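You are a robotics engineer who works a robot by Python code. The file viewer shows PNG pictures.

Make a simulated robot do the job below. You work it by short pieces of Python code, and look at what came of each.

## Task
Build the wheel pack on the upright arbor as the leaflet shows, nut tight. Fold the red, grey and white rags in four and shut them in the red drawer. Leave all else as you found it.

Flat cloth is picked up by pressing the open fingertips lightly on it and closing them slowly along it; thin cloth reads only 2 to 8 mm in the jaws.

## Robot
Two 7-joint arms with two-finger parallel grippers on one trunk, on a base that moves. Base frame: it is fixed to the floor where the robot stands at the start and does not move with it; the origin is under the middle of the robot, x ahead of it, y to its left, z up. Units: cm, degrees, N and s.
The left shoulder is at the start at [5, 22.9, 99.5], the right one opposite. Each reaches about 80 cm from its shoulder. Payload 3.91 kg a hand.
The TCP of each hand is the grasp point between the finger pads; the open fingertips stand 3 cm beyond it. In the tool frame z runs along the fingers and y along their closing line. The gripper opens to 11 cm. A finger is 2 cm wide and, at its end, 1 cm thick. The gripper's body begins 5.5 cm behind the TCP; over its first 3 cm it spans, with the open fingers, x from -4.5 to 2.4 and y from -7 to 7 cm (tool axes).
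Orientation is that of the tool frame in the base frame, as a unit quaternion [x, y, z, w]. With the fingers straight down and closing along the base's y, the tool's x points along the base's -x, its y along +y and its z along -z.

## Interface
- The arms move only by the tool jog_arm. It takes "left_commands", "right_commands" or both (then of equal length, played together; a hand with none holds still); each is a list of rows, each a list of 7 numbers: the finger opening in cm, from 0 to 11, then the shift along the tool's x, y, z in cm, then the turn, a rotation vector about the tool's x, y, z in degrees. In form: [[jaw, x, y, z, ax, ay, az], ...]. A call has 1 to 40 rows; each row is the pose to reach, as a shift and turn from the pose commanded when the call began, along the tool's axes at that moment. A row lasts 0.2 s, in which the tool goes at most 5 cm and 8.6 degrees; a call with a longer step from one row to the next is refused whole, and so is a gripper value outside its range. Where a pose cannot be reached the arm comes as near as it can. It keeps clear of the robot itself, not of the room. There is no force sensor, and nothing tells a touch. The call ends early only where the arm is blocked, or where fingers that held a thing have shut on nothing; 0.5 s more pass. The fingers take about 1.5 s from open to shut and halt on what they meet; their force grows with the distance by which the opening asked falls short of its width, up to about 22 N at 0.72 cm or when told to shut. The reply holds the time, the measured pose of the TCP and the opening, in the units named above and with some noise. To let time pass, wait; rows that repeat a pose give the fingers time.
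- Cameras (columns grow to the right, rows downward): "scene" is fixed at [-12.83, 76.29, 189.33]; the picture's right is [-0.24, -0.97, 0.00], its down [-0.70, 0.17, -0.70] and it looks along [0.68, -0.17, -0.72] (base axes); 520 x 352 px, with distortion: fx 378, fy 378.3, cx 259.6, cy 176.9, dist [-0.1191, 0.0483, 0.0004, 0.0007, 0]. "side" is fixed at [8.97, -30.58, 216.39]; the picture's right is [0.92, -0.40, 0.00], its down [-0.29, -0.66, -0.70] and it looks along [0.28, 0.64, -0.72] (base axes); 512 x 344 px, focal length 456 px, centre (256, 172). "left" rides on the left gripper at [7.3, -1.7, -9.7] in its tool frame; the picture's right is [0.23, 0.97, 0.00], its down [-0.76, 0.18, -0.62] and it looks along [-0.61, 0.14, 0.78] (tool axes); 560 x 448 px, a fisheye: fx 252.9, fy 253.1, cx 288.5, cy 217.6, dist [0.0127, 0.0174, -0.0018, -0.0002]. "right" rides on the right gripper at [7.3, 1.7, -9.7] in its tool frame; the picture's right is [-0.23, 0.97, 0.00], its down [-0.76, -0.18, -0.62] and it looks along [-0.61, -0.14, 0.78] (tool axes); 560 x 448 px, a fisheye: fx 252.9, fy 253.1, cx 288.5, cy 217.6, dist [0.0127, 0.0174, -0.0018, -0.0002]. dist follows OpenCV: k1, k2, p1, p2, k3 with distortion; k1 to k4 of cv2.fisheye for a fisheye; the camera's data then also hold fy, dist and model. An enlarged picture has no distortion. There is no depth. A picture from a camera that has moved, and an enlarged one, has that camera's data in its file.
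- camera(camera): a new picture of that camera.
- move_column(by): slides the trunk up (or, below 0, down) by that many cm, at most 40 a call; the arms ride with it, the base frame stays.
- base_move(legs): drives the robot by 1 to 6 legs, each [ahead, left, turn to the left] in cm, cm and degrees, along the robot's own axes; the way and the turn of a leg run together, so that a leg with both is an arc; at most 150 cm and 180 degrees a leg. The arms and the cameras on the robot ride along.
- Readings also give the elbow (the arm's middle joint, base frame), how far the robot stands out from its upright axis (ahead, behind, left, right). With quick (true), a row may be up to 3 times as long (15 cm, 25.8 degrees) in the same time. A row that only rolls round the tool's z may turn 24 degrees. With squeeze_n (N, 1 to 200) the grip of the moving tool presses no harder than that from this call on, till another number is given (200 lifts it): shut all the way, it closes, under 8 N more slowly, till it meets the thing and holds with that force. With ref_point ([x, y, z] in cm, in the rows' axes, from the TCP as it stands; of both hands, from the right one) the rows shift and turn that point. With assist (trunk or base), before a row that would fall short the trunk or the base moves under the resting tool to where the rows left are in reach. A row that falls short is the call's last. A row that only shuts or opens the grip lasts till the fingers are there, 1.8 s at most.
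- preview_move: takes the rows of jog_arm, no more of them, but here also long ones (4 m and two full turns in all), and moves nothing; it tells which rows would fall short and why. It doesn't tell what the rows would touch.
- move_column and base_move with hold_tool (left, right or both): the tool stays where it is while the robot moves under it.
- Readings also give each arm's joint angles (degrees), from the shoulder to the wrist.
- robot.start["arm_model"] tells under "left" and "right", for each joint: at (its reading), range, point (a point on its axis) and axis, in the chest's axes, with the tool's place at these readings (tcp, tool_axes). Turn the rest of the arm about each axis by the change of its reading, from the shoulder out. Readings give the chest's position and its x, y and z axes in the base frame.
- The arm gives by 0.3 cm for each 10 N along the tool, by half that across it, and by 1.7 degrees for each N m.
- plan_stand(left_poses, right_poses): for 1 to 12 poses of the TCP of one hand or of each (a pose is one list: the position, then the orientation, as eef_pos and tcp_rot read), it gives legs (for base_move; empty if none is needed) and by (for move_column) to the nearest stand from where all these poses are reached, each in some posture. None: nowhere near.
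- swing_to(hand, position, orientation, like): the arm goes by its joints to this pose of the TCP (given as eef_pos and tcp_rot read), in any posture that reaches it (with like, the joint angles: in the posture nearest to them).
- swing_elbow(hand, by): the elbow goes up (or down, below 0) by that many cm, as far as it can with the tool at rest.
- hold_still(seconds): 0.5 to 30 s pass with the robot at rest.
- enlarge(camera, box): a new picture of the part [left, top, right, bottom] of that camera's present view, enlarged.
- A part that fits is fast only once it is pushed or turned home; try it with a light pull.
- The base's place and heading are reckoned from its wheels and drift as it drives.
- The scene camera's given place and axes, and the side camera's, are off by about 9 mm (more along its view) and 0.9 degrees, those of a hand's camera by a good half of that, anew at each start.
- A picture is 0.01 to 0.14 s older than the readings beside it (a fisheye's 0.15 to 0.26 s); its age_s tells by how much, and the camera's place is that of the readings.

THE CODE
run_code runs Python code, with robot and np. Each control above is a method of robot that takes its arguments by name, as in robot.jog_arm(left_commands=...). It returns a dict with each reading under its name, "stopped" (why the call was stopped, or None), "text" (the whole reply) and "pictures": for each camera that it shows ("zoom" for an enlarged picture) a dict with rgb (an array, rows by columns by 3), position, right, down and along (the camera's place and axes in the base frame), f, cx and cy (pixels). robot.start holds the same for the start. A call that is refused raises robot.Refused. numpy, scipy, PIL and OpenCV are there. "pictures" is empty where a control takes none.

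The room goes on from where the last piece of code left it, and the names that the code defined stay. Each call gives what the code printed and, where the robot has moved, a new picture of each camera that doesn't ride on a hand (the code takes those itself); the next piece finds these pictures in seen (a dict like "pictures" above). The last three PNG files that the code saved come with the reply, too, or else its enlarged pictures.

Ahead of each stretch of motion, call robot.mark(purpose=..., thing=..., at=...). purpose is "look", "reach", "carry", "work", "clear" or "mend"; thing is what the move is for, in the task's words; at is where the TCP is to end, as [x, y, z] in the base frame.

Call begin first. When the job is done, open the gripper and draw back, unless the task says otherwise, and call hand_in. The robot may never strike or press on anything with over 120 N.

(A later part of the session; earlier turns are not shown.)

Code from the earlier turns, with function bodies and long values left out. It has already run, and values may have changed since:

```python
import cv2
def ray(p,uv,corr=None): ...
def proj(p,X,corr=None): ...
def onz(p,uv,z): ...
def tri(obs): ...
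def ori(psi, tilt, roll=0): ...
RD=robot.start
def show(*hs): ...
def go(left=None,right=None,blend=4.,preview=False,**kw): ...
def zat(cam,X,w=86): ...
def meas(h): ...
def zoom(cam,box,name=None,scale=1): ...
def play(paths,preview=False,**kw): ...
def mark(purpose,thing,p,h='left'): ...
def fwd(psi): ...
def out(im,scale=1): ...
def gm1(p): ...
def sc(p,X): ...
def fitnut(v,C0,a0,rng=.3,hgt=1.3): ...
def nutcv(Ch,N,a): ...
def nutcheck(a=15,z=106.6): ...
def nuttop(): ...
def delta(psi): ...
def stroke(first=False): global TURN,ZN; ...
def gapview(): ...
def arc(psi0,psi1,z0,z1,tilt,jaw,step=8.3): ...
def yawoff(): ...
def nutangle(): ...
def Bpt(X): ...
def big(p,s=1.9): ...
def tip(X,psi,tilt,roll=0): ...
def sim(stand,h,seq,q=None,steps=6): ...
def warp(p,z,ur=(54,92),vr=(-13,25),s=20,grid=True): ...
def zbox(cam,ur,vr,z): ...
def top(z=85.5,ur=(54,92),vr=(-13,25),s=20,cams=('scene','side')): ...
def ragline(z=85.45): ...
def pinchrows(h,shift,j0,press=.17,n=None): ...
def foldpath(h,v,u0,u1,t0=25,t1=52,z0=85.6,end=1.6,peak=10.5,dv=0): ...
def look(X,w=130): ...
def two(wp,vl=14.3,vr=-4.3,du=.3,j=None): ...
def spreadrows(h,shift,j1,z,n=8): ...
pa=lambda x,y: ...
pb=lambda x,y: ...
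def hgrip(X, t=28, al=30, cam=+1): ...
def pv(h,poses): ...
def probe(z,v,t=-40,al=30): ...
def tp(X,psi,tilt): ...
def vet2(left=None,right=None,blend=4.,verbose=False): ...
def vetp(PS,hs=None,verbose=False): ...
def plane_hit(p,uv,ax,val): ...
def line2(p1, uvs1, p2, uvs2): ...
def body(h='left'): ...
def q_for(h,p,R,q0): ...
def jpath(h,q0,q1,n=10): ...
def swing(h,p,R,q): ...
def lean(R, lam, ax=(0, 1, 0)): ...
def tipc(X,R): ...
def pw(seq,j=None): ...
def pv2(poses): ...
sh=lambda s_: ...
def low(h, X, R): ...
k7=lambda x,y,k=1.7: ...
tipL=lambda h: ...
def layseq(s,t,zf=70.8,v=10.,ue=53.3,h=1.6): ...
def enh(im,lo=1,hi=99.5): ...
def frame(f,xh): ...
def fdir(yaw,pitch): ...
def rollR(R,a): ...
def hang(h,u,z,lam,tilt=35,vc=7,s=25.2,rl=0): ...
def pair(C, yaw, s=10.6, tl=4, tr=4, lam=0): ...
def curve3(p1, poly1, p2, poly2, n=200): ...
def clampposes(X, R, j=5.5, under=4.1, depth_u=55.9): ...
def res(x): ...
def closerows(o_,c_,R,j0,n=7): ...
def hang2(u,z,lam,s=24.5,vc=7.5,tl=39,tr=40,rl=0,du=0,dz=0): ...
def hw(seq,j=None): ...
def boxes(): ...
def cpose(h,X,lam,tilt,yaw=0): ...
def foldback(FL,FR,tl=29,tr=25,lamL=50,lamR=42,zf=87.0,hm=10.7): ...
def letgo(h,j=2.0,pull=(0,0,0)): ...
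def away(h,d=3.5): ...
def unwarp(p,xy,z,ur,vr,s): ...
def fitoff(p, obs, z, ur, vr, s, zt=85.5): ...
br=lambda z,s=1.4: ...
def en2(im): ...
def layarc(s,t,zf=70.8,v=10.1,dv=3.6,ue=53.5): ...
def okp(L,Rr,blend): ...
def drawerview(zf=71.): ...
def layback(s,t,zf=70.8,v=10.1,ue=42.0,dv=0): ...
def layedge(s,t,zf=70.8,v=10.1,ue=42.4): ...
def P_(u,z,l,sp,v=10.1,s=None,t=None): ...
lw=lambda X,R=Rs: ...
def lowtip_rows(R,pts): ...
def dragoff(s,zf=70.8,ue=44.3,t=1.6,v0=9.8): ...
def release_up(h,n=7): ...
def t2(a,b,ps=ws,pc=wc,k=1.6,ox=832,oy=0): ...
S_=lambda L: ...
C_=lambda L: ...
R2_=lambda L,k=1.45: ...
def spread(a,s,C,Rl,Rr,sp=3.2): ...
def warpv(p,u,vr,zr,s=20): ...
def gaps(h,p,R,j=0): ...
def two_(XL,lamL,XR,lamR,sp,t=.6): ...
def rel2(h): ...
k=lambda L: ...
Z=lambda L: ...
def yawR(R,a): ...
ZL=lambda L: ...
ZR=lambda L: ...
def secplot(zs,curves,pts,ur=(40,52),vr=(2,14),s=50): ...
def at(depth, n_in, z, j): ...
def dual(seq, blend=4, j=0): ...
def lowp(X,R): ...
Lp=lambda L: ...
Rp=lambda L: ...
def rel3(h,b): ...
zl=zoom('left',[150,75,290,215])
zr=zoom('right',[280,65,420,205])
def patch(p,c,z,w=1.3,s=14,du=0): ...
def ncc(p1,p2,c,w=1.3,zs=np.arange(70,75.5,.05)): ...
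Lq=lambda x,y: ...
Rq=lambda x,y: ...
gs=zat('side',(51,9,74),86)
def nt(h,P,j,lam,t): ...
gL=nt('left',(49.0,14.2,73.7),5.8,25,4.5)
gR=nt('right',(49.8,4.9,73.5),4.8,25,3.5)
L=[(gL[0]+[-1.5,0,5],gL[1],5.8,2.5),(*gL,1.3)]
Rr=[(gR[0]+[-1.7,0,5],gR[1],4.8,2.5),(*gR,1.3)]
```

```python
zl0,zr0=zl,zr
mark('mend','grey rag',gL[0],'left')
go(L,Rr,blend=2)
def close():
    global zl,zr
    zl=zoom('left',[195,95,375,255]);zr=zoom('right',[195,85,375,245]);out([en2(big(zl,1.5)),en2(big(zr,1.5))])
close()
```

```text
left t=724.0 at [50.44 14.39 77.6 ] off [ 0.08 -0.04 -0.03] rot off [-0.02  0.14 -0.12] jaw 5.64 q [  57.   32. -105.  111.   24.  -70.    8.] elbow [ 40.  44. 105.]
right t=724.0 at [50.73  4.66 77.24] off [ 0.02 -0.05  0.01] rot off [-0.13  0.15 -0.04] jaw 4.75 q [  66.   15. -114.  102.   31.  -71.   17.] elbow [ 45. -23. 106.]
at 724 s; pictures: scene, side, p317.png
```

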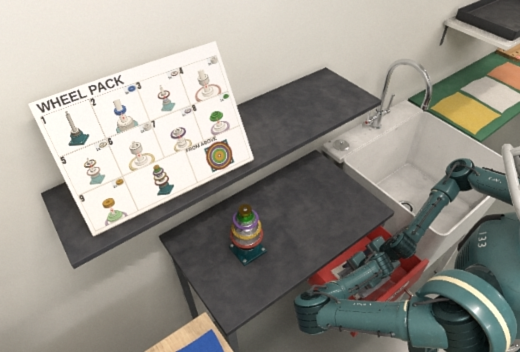

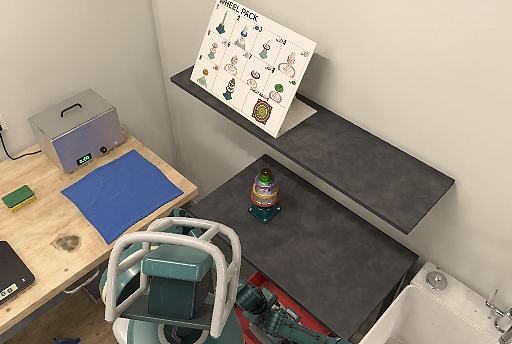

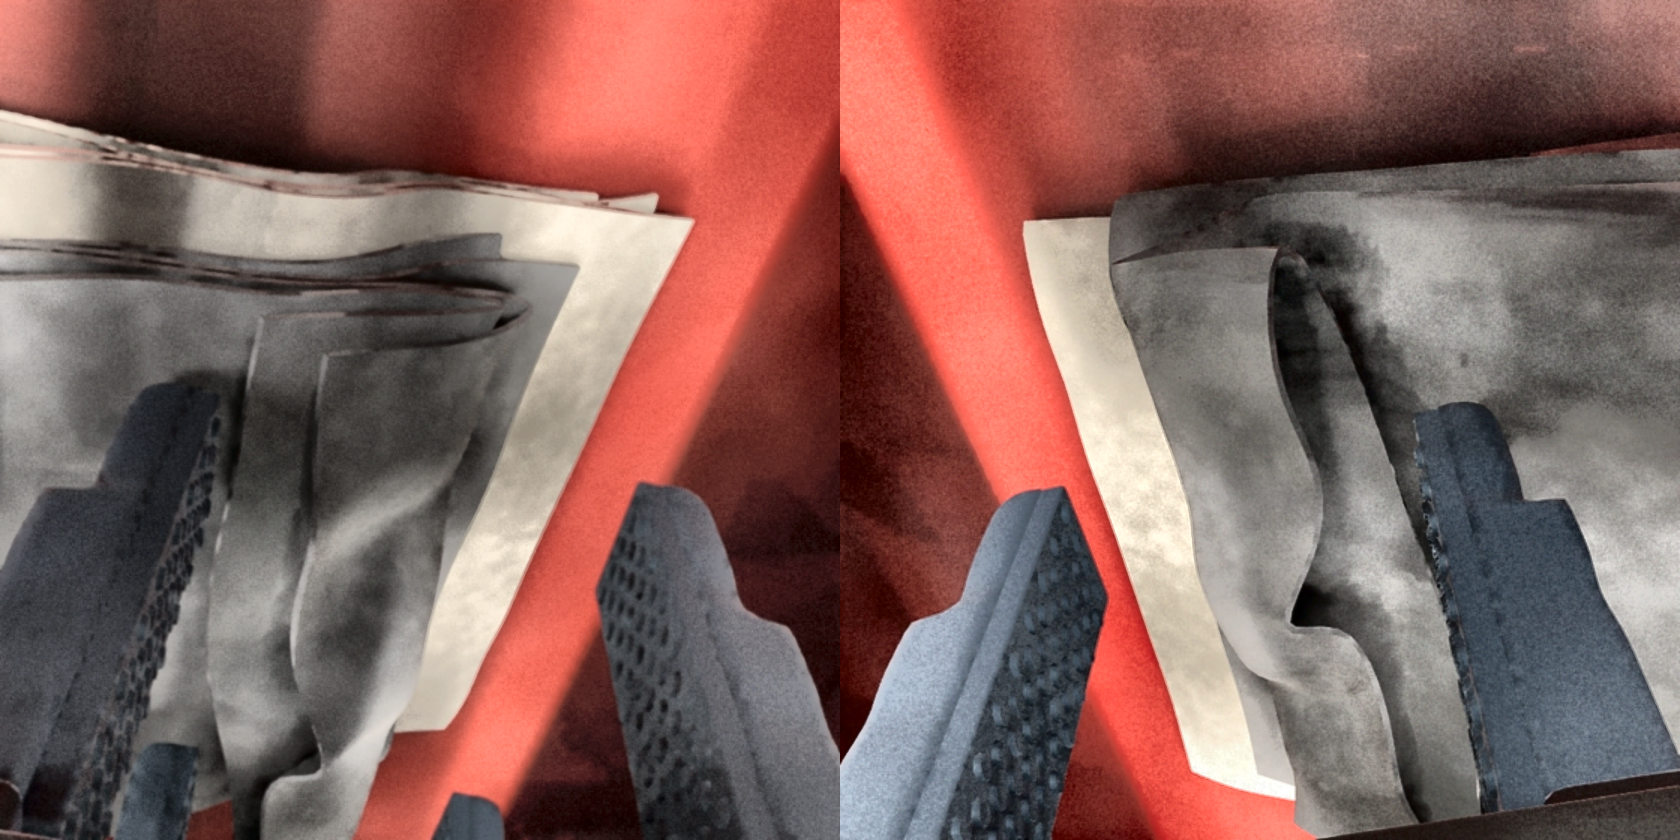

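```python
print('L outer corner',tri([(zl0,Lq(518,220)),(zl,Lq(262,318))]))
print('L inner corner',tri([(zl0,Lq(566,257)),(zl,Lq(324,354))]))
print('L lower inner',tri([(zl0,Lq(761,227)),(zl,Lq(580,265))]))
print('L lower outer',tri([(zl0,Lq(697,196)),(zl,Lq(501,234))]))
print('L fold',tri([(zl0,Lq(714,240)),(zl,Lq(529,303))]))
print('L white corner r',tri([(zl0,Lq(703,693)),(zl,Lq(446,728))]))
print('R white corner',tri([(zr0,Rq(868,242)),(zr,Rq(1024,221))]))
print('R tube tip',tri([(zr0,Rq(1062,225)),(zr,Rq(1279,249))]))
print('R wave',tri([(zr0,Rq(1051,502)),(zr,Rq(1291,623))]))
print('LR wave',tri([(zl,Lq(322,770)),(zr,Rq(1291,623))]))
for c in((48,2.8),(47,4),(51,5.5),(51,9),(52.5,4.5)): print(c,ncc(zr0,zr,c,.9))
for c in((47,15),(50.5,13),(50.5,10.5),(52.5,13)): print(c,ncc(zl0,zl,c,.8))
z2=zoom('left',[205,215,300,285]);z3=zoom('right',[265,130,360,225]);out([en2(big(z2,1.5)),en2(big(z3,1.5))])
```

```text
L outer corner (array([50.17, 15.42, 72.4 ]), array([0.06, 0.06]))
L inner corner (array([51.25, 14.77, 72.27]), array([0.08, 0.08]))
L lower inner (array([56.72, 15.29, 70.31]), array([0.05, 0.05]))
L lower outer (array([55.02, 15.74, 70.18]), array([0.06, 0.06]))
L fold (array([54.93, 15.25, 71.63]), array([0.02, 0.02]))
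L white corner r (array([57.76,  1.68, 69.88]), array([0.07, 0.07]))
R white corner (array([57.65,  2.34, 70.4 ]), array([0.1, 0.1]))
R tube tip (array([51.59,  2.12, 72.73]), array([0.09, 0.09]))
R wave (array([52.08,  7.47, 74.09]), array([0.09, 0.09]))
LR wave (array([51.8 ,  7.15, 74.33]), array([0.18, 0.18]))
(48, 2.8) [ 0.81 72.2   0.15]
(47, 4) [ 0.22 74.65 -0.3 ]
(51, 5.5) [ 0.91 71.9   0.15]
(51, 9) [ 0.84 73.1   0.15]
(52.5, 4.5) [ 0.82 73.1   0.15]
(47, 15) [ 0.44 75.45  0.15]
(50.5, 13) [ 0.48 72.25  0.  ]
(50.5, 10.5) [ 0.58 72.6  -0.15]
(52.5, 13) [ 0.73 72.35 -0.15]
at 724 s; pictures: p318.png
```

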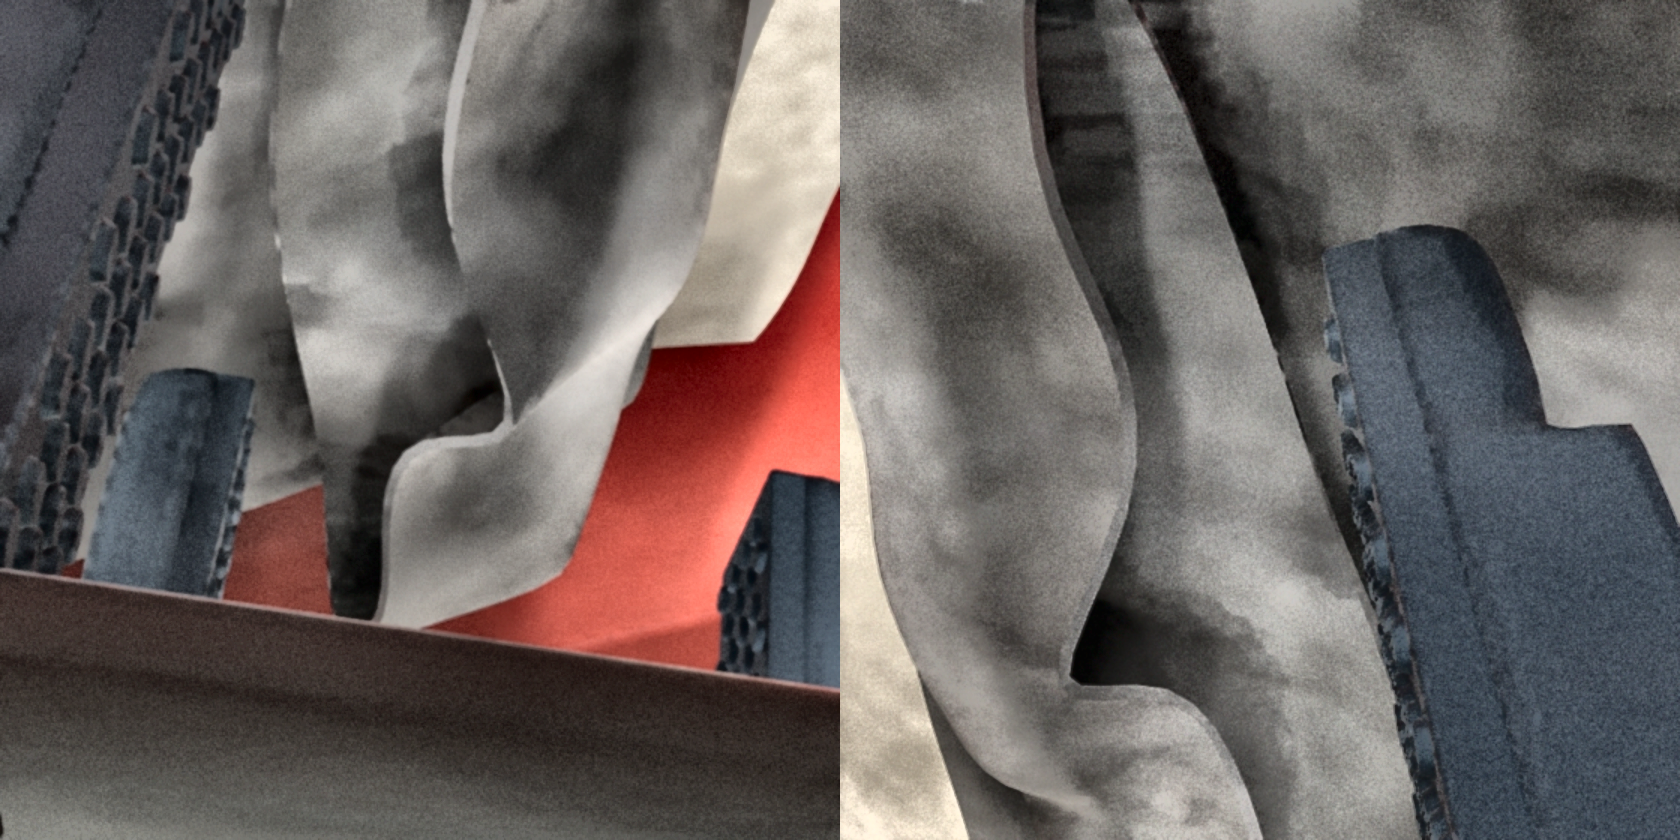

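```python
p,R=meas('right');j=RD['right_opening'];up=R[:,1]*np.sign(R[2,1])
cA=p+3*R[:,2]-up*j/2-R[:,0];cB=p+3*R[:,2]-up*j/2+R[:,0];print(cA,cB)
dL=proj(z2,cA)[0]-np.array(Lq(254,379));dR=proj(z3,cB)[0]-np.array(Rq(1321,252));print(dL,dR)
eL=[np.array(Lq(*x))+dL for x in((278,20),(270,150),(285,290),(310,400),(322,490),(335,615))]
eR=[np.array(Rq(*x))+dR for x in((1135,0),(1190,120),(1245,270),(1300,430),(1370,600),(1410,790))]
print(curve3(z3,eR,z2,eL))
print('top layer right edge',onz(z2,np.array([np.array(Lq(*x))+dL for x in((245,508),(320,487))]),72.3))
o,d=ray(z2,np.array(Lq(320,487))+dL);print([o+d[0]*(v-o[1])/d[0][1] for v in(1.8,2.2,2.6)])
```

```text
[49.81  5.84 73.58] [49.86  3.84 73.47]
[16.33 77.83] [ -3.86 -19.56]
[[51.    2.32 73.09  0.  ]
 [50.89  3.24 72.86  0.  ]
 [50.69  4.34 72.86  0.  ]
 [50.41  5.52 73.02  0.  ]
 [50.12  7.1  72.91  0.  ]
 [49.8   8.52 73.46  0.  ]]
top layer right edge [[50.4   1.5  72.3 ]
 [51.26  1.56 72.3 ]]
[array([51.2 ,  1.8 , 72.44]), array([51.08,  2.2 , 72.68]), array([50.97,  2.6 , 72.93])]
at 724 s; pictures: none, as the robot has not moved
```

```python
rows=[nt('right',(49.85,4.85,73.1),4.8,25,3.5),nt('right',(49.95,4.8,72.7),4.8,25,3.5)]
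print(gaps('right',*rows[-1]))
play({'right':rows});show('right')
z2=zoom('left',[205,205,300,285]);z3=zoom('right',[265,130,360,225]);out([en2(big(z2,1.5)),en2(big(z3,1.5))])
```

```text
{'table': np.float64(2.9), 'front': np.float64(3.4), 'sideL': np.float64(16.3), 'sideR': np.float64(1.5)}
right t=724.8 at [50.84  4.6  76.4 ] off [-0.02 -0.02 -0.03] rot off [-0.13  0.15 -0.04] jaw 4.75 q [  65.   15. -114.  101.   31.  -70.   17.] elbow [ 44. -23. 106.]
at 725 s; pictures: scene, side, p319.png
```

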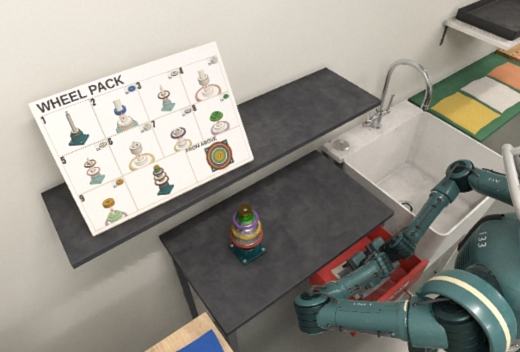

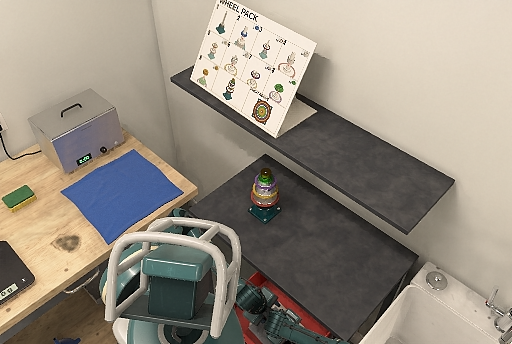

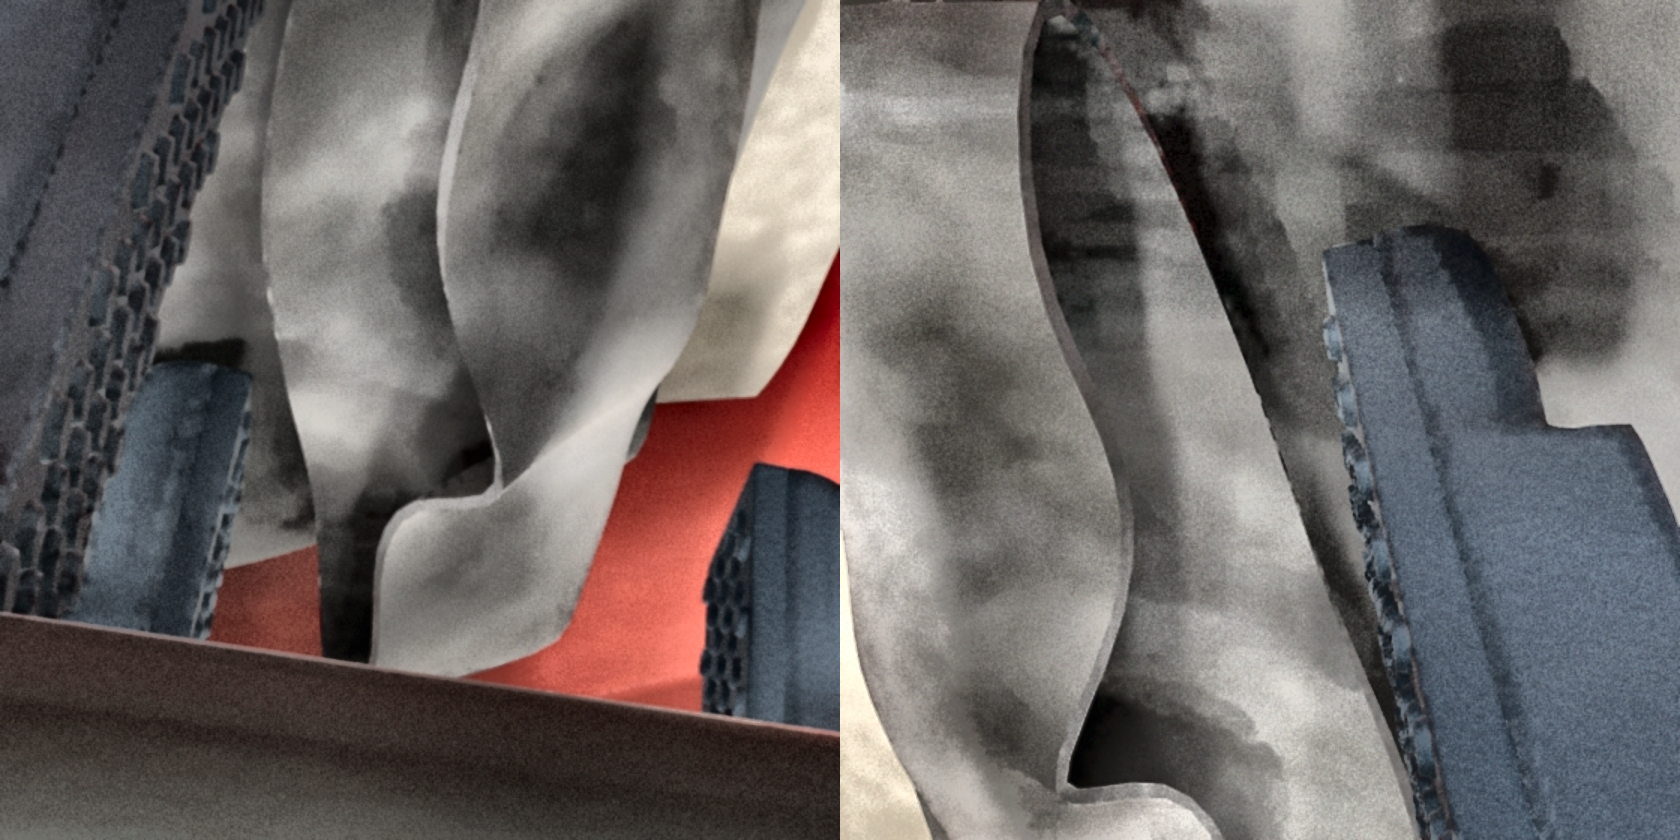

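```python
rows=[nt('right',(50.25,4.8,72.55),4.5,25,3.5),nt('right',(50.7,4.8,72.55),4.15,25,3.5),nt('right',(51.2,4.8,72.65),3.75,25,3.5)]
play({'right':rows});show('right')
z2=zoom('left',[205,205,300,285]);z3=zoom('right',[255,130,360,235]);out([en2(big(z2,1.5)),en2(big(z3,1.5))])
close()
```

```text
right t=725.7 at [51.63  4.56 76.14] off [-0.01 -0.06 -0.02] rot off [-0.06  0.23  0.04] jaw 3.74 q [  65.   15. -114.  100.   31.  -69.   16.] elbow [ 45. -23. 106.]
at 726 s; pictures: scene, side, p320.png, p321.png
```

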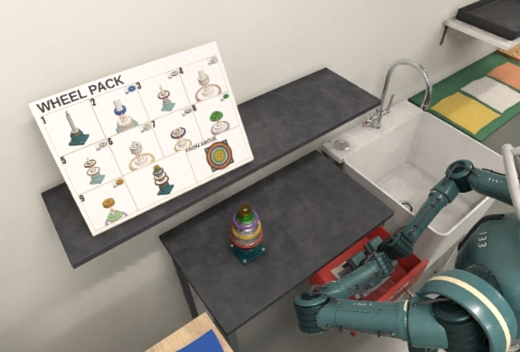

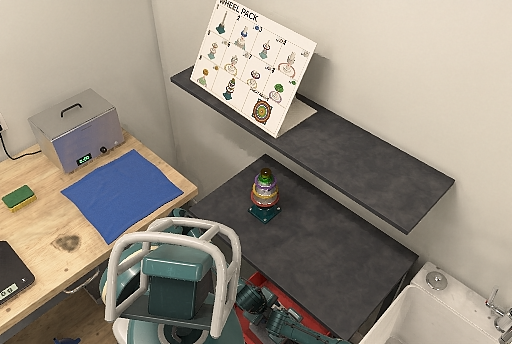

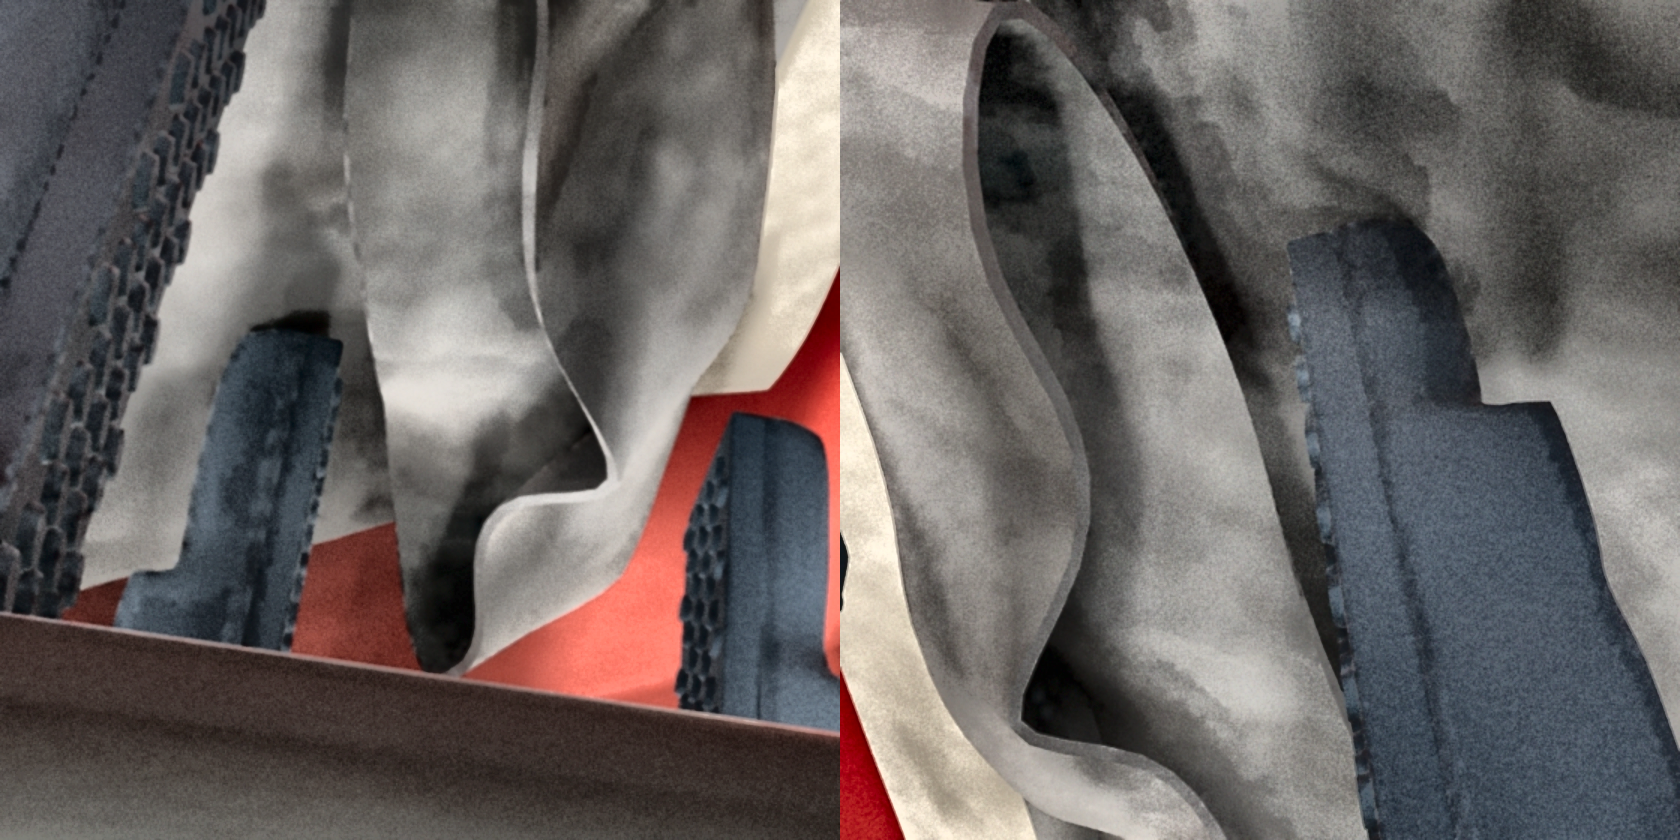

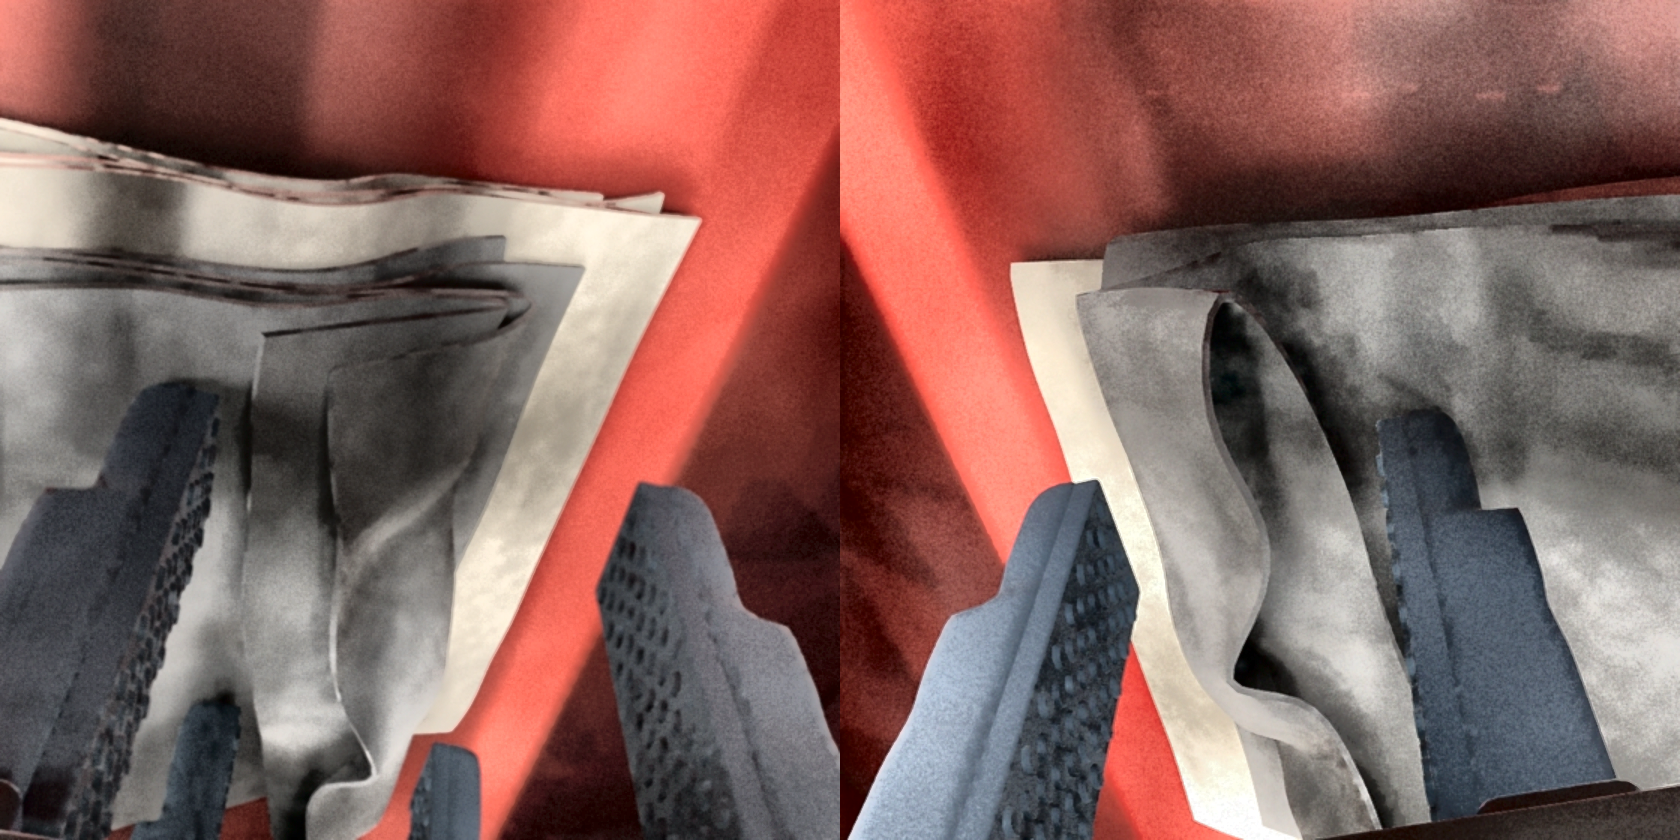

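```python
def cal(aL,aR):
    p,R=meas('right');j=RD['right_opening'];up=R[:,1]*np.sign(R[2,1])
    cA=p+3*R[:,2]-up*j/2-R[:,0];cB=p+3*R[:,2]-up*j/2+R[:,0]
    return cA,cB,proj(z2,cA)[0]-np.array(Lq(*aL)),proj(z3,cB)[0]-np.array(Rq(*aR))
cA,cB,dL,dR=cal((343,342),(1286,241));print(cA,cB,dL,dR)
eL=[np.array(Lq(*x))+dL for x in((348,0),(345,130),(358,250),(378,370),(390,490),(403,590),(420,660),(445,675))]
eR=[np.array(Rq(*x))+dR for x in((1020,8),(1090,80),(1160,190),(1220,330),(1265,460),(1305,610),(1350,750))]
print(curve3(z3,eR,z2,eL))
print('wave',tri([(z2,np.array(Lq(612,480))+dL),(z3,np.array(Rq(1018,722))+dR)]))
print('fold R',tri([(zl,Lq(380,812)),(zr,Rq(1077,293))]))
drawerview(72.6)
```

```text
[51.16  5.73 72.69] [51.21  3.74 72.58] [27.07 70.04] [ -6.12 -15.38]
[[52.16  1.49 73.71  0.01]
 [52.06  2.18 73.26  0.  ]
 [51.92  3.16 72.92  0.  ]
 [51.72  4.3  72.87  0.  ]
 [51.48  5.31 73.04  0.  ]
 [51.17  6.37 73.49  0.  ]
 [50.86  7.49 73.82  0.  ]]
wave (array([52.89,  6.27, 75.22]), array([0.07, 0.07]))
fold R (array([54.99,  2.02, 72.42]), array([0.31, 0.31]))
at 726 s; pictures: p322.png
```

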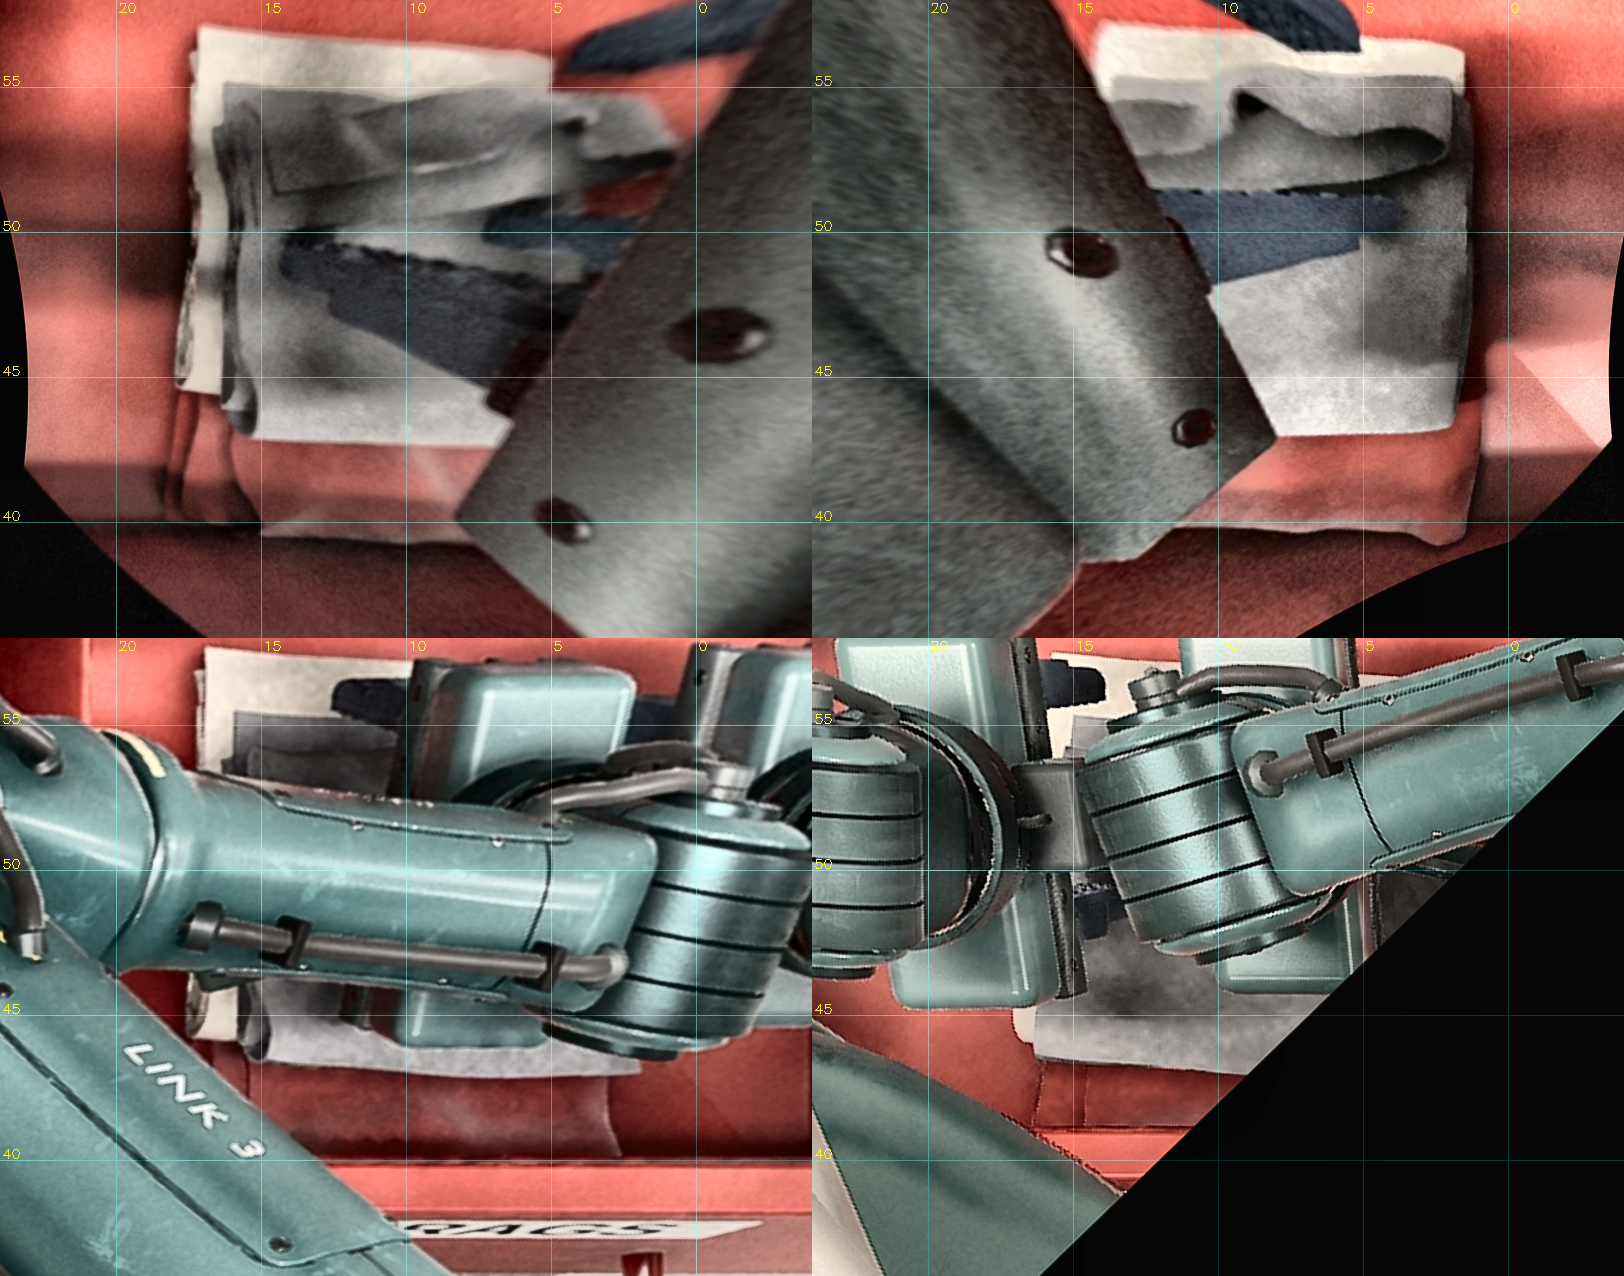

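```python
rows=[nt('right',(51.55,4.8,72.8),3.75,25,3.5),nt('right',(51.95,4.8,73.15),3.4,26,3.5),nt('right',(52.3,4.8,73.7),3.4,27,3.5),nt('right',(52.55,4.8,74.1),3.05,27,3.5)]
print([gaps('right',*r_)['table'] for r_ in rows])
play({'right':rows});show('right')
z2=zoom('left',[205,205,300,285]);z3=zoom('right',[255,130,360,235]);out([en2(big(z2,1.5)),en2(big(z3,1.5))])
close()
```

```text
[np.float64(1.8), np.float64(1.7), np.float64(1.6), np.float64(1.5)]
right t=726.9 at [52.56  4.58 77.47] off [ 0.01 -0.04  0.01] rot off [-0.09  0.36  0.08] jaw 3.05 q [  66.   15. -113.  101.   31.  -70.   16.] elbow [ 45. -23. 107.]
at 728 s; pictures: scene, side, p323.png, p324.png
```

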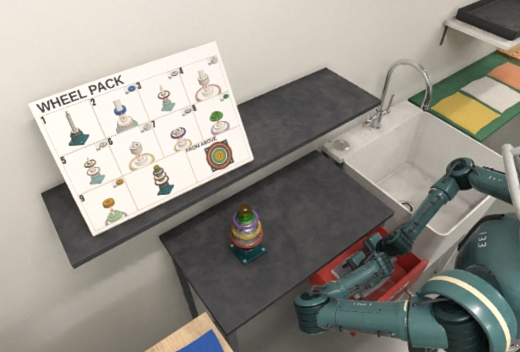

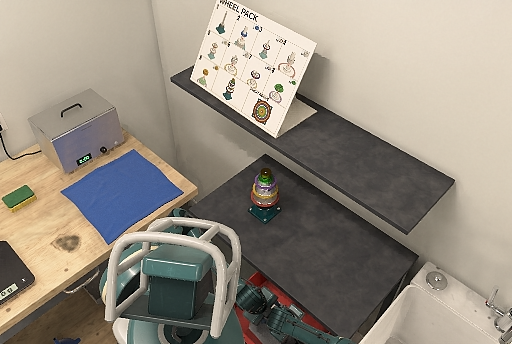

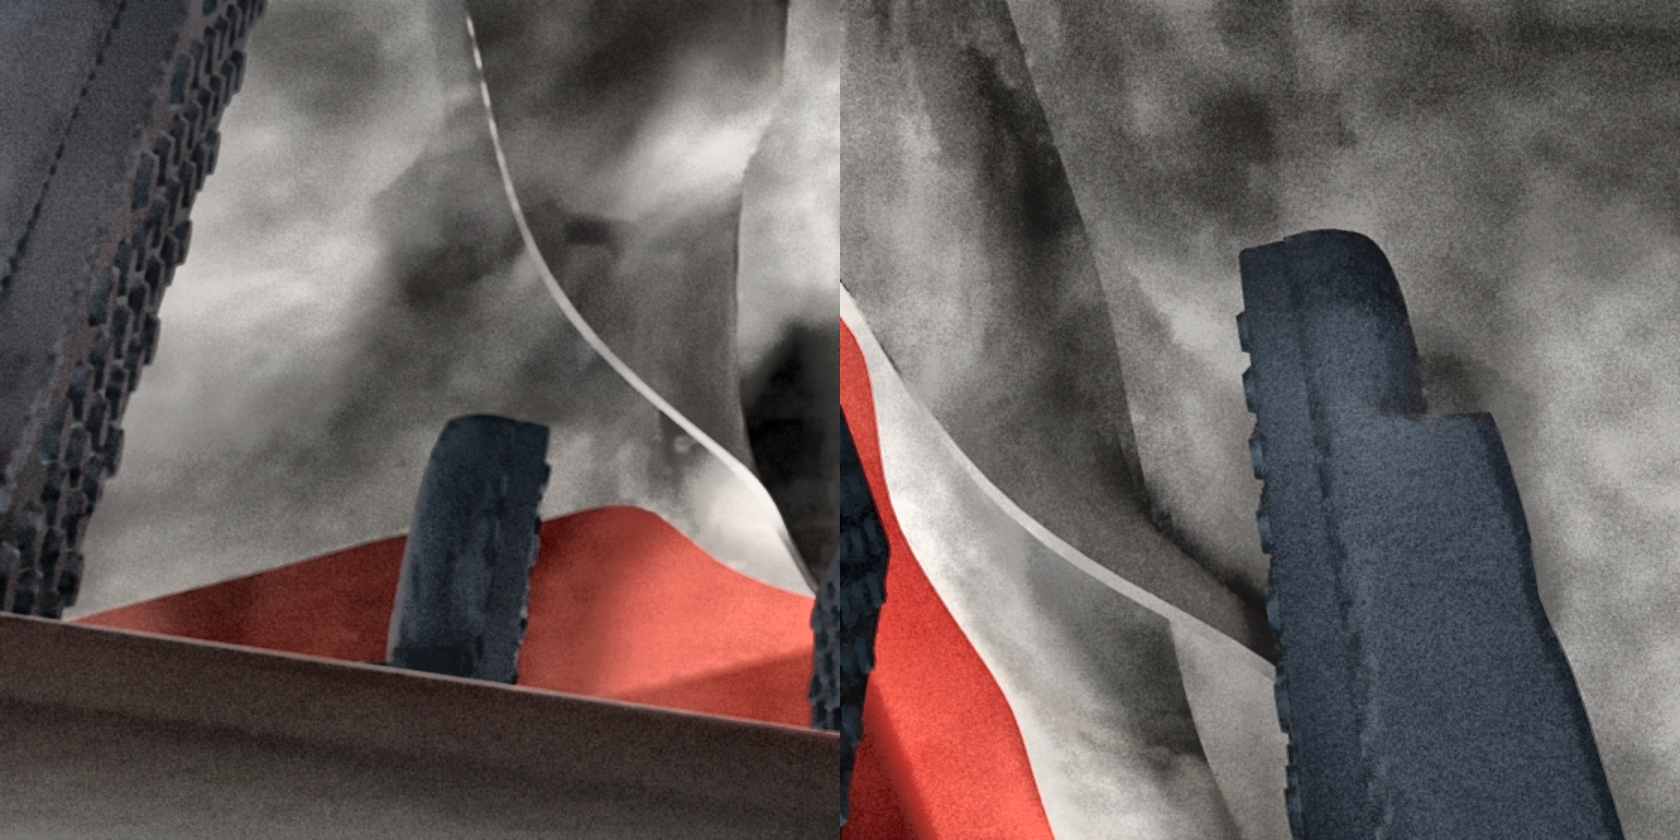

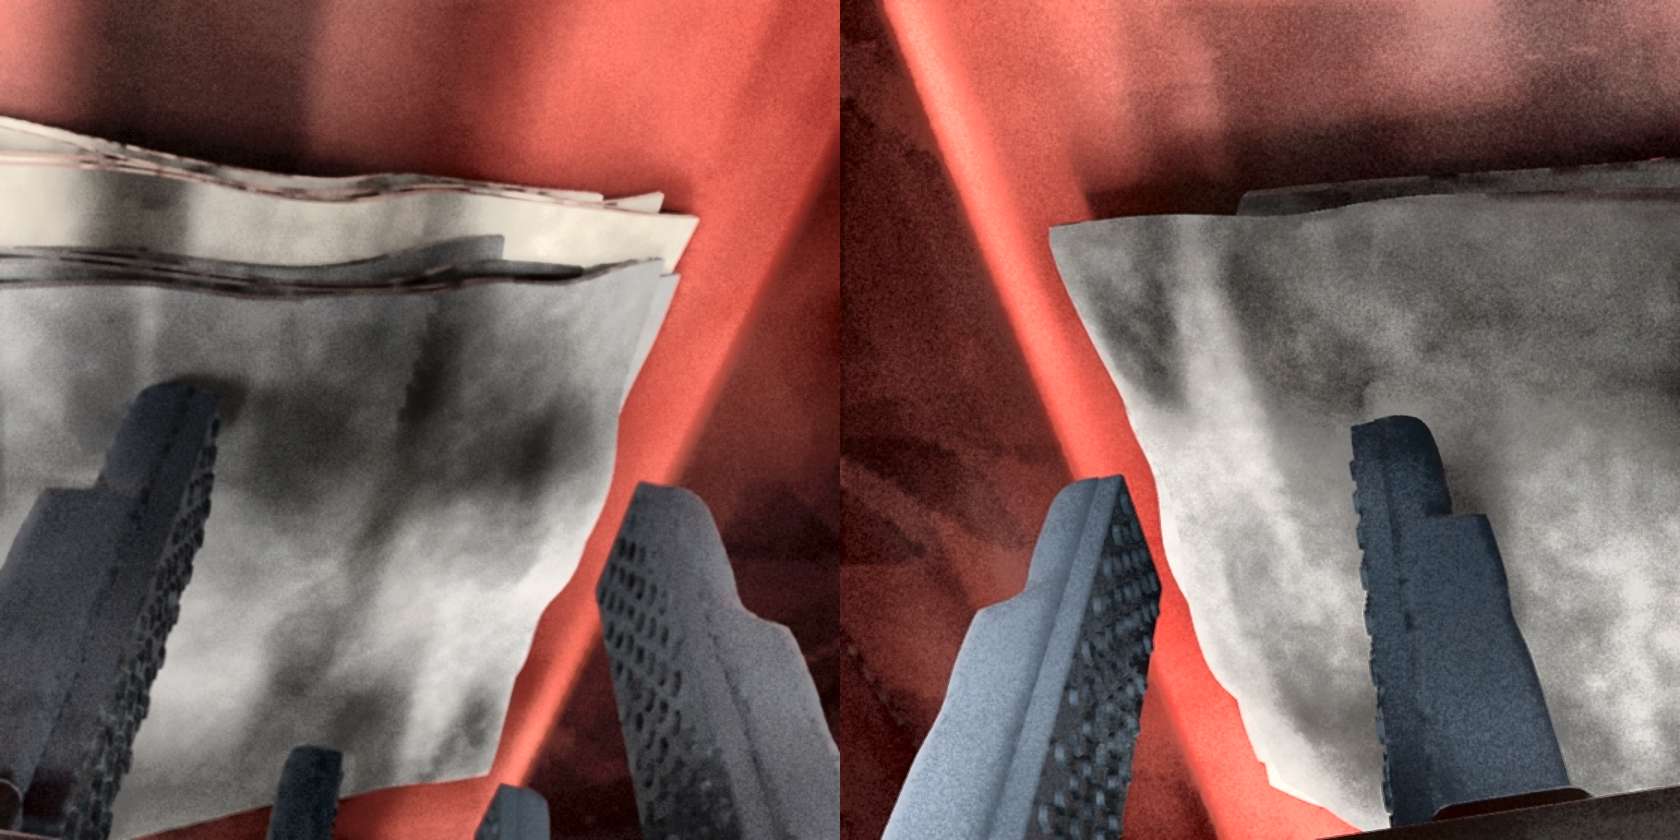

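```python
drawerview(72.2)
f=lambda p,xy,z:np.round(onz(p,xy,z),2)
print('L: outer top',f(zl,Lq(661,260),71.0),'inner top',f(zl,Lq(680,275),71.0),'lower outer',f(zl,Lq(503,236),70.7),'lower inner',f(zl,Lq(582,267),70.8),'white',f(zl,Lq(698,217),70.6))
print('R: top',f(zr,Rq(1050,229),71.3),'lower',f(zr,Rq(1244,193),71.3))
print('before R: lower',f(zr0,Rq(943,219),71.3),'white',f(zr0,Rq(868,242),70.8))
zl1=zoom('left',[60,90,260,270]);zr1=zoom('right',[310,90,510,270]);out([en2(big(zl1,1.5)),en2(big(zr1,1.5))])
```

```text
L: outer top [57.86 15.76 71.  ] inner top [58.42 15.48 71.  ] lower outer [54.7  15.94 70.7 ] lower inner [56.39 15.49 70.8 ] white [58.67 16.39 70.6 ]
R: top [58.85  2.17 71.3 ] lower [55.03  1.83 71.3 ]
before R: lower [54.97  2.   71.3 ] white [57.35  2.34 70.8 ]
at 728 s; pictures: p325.png, p326.png
```

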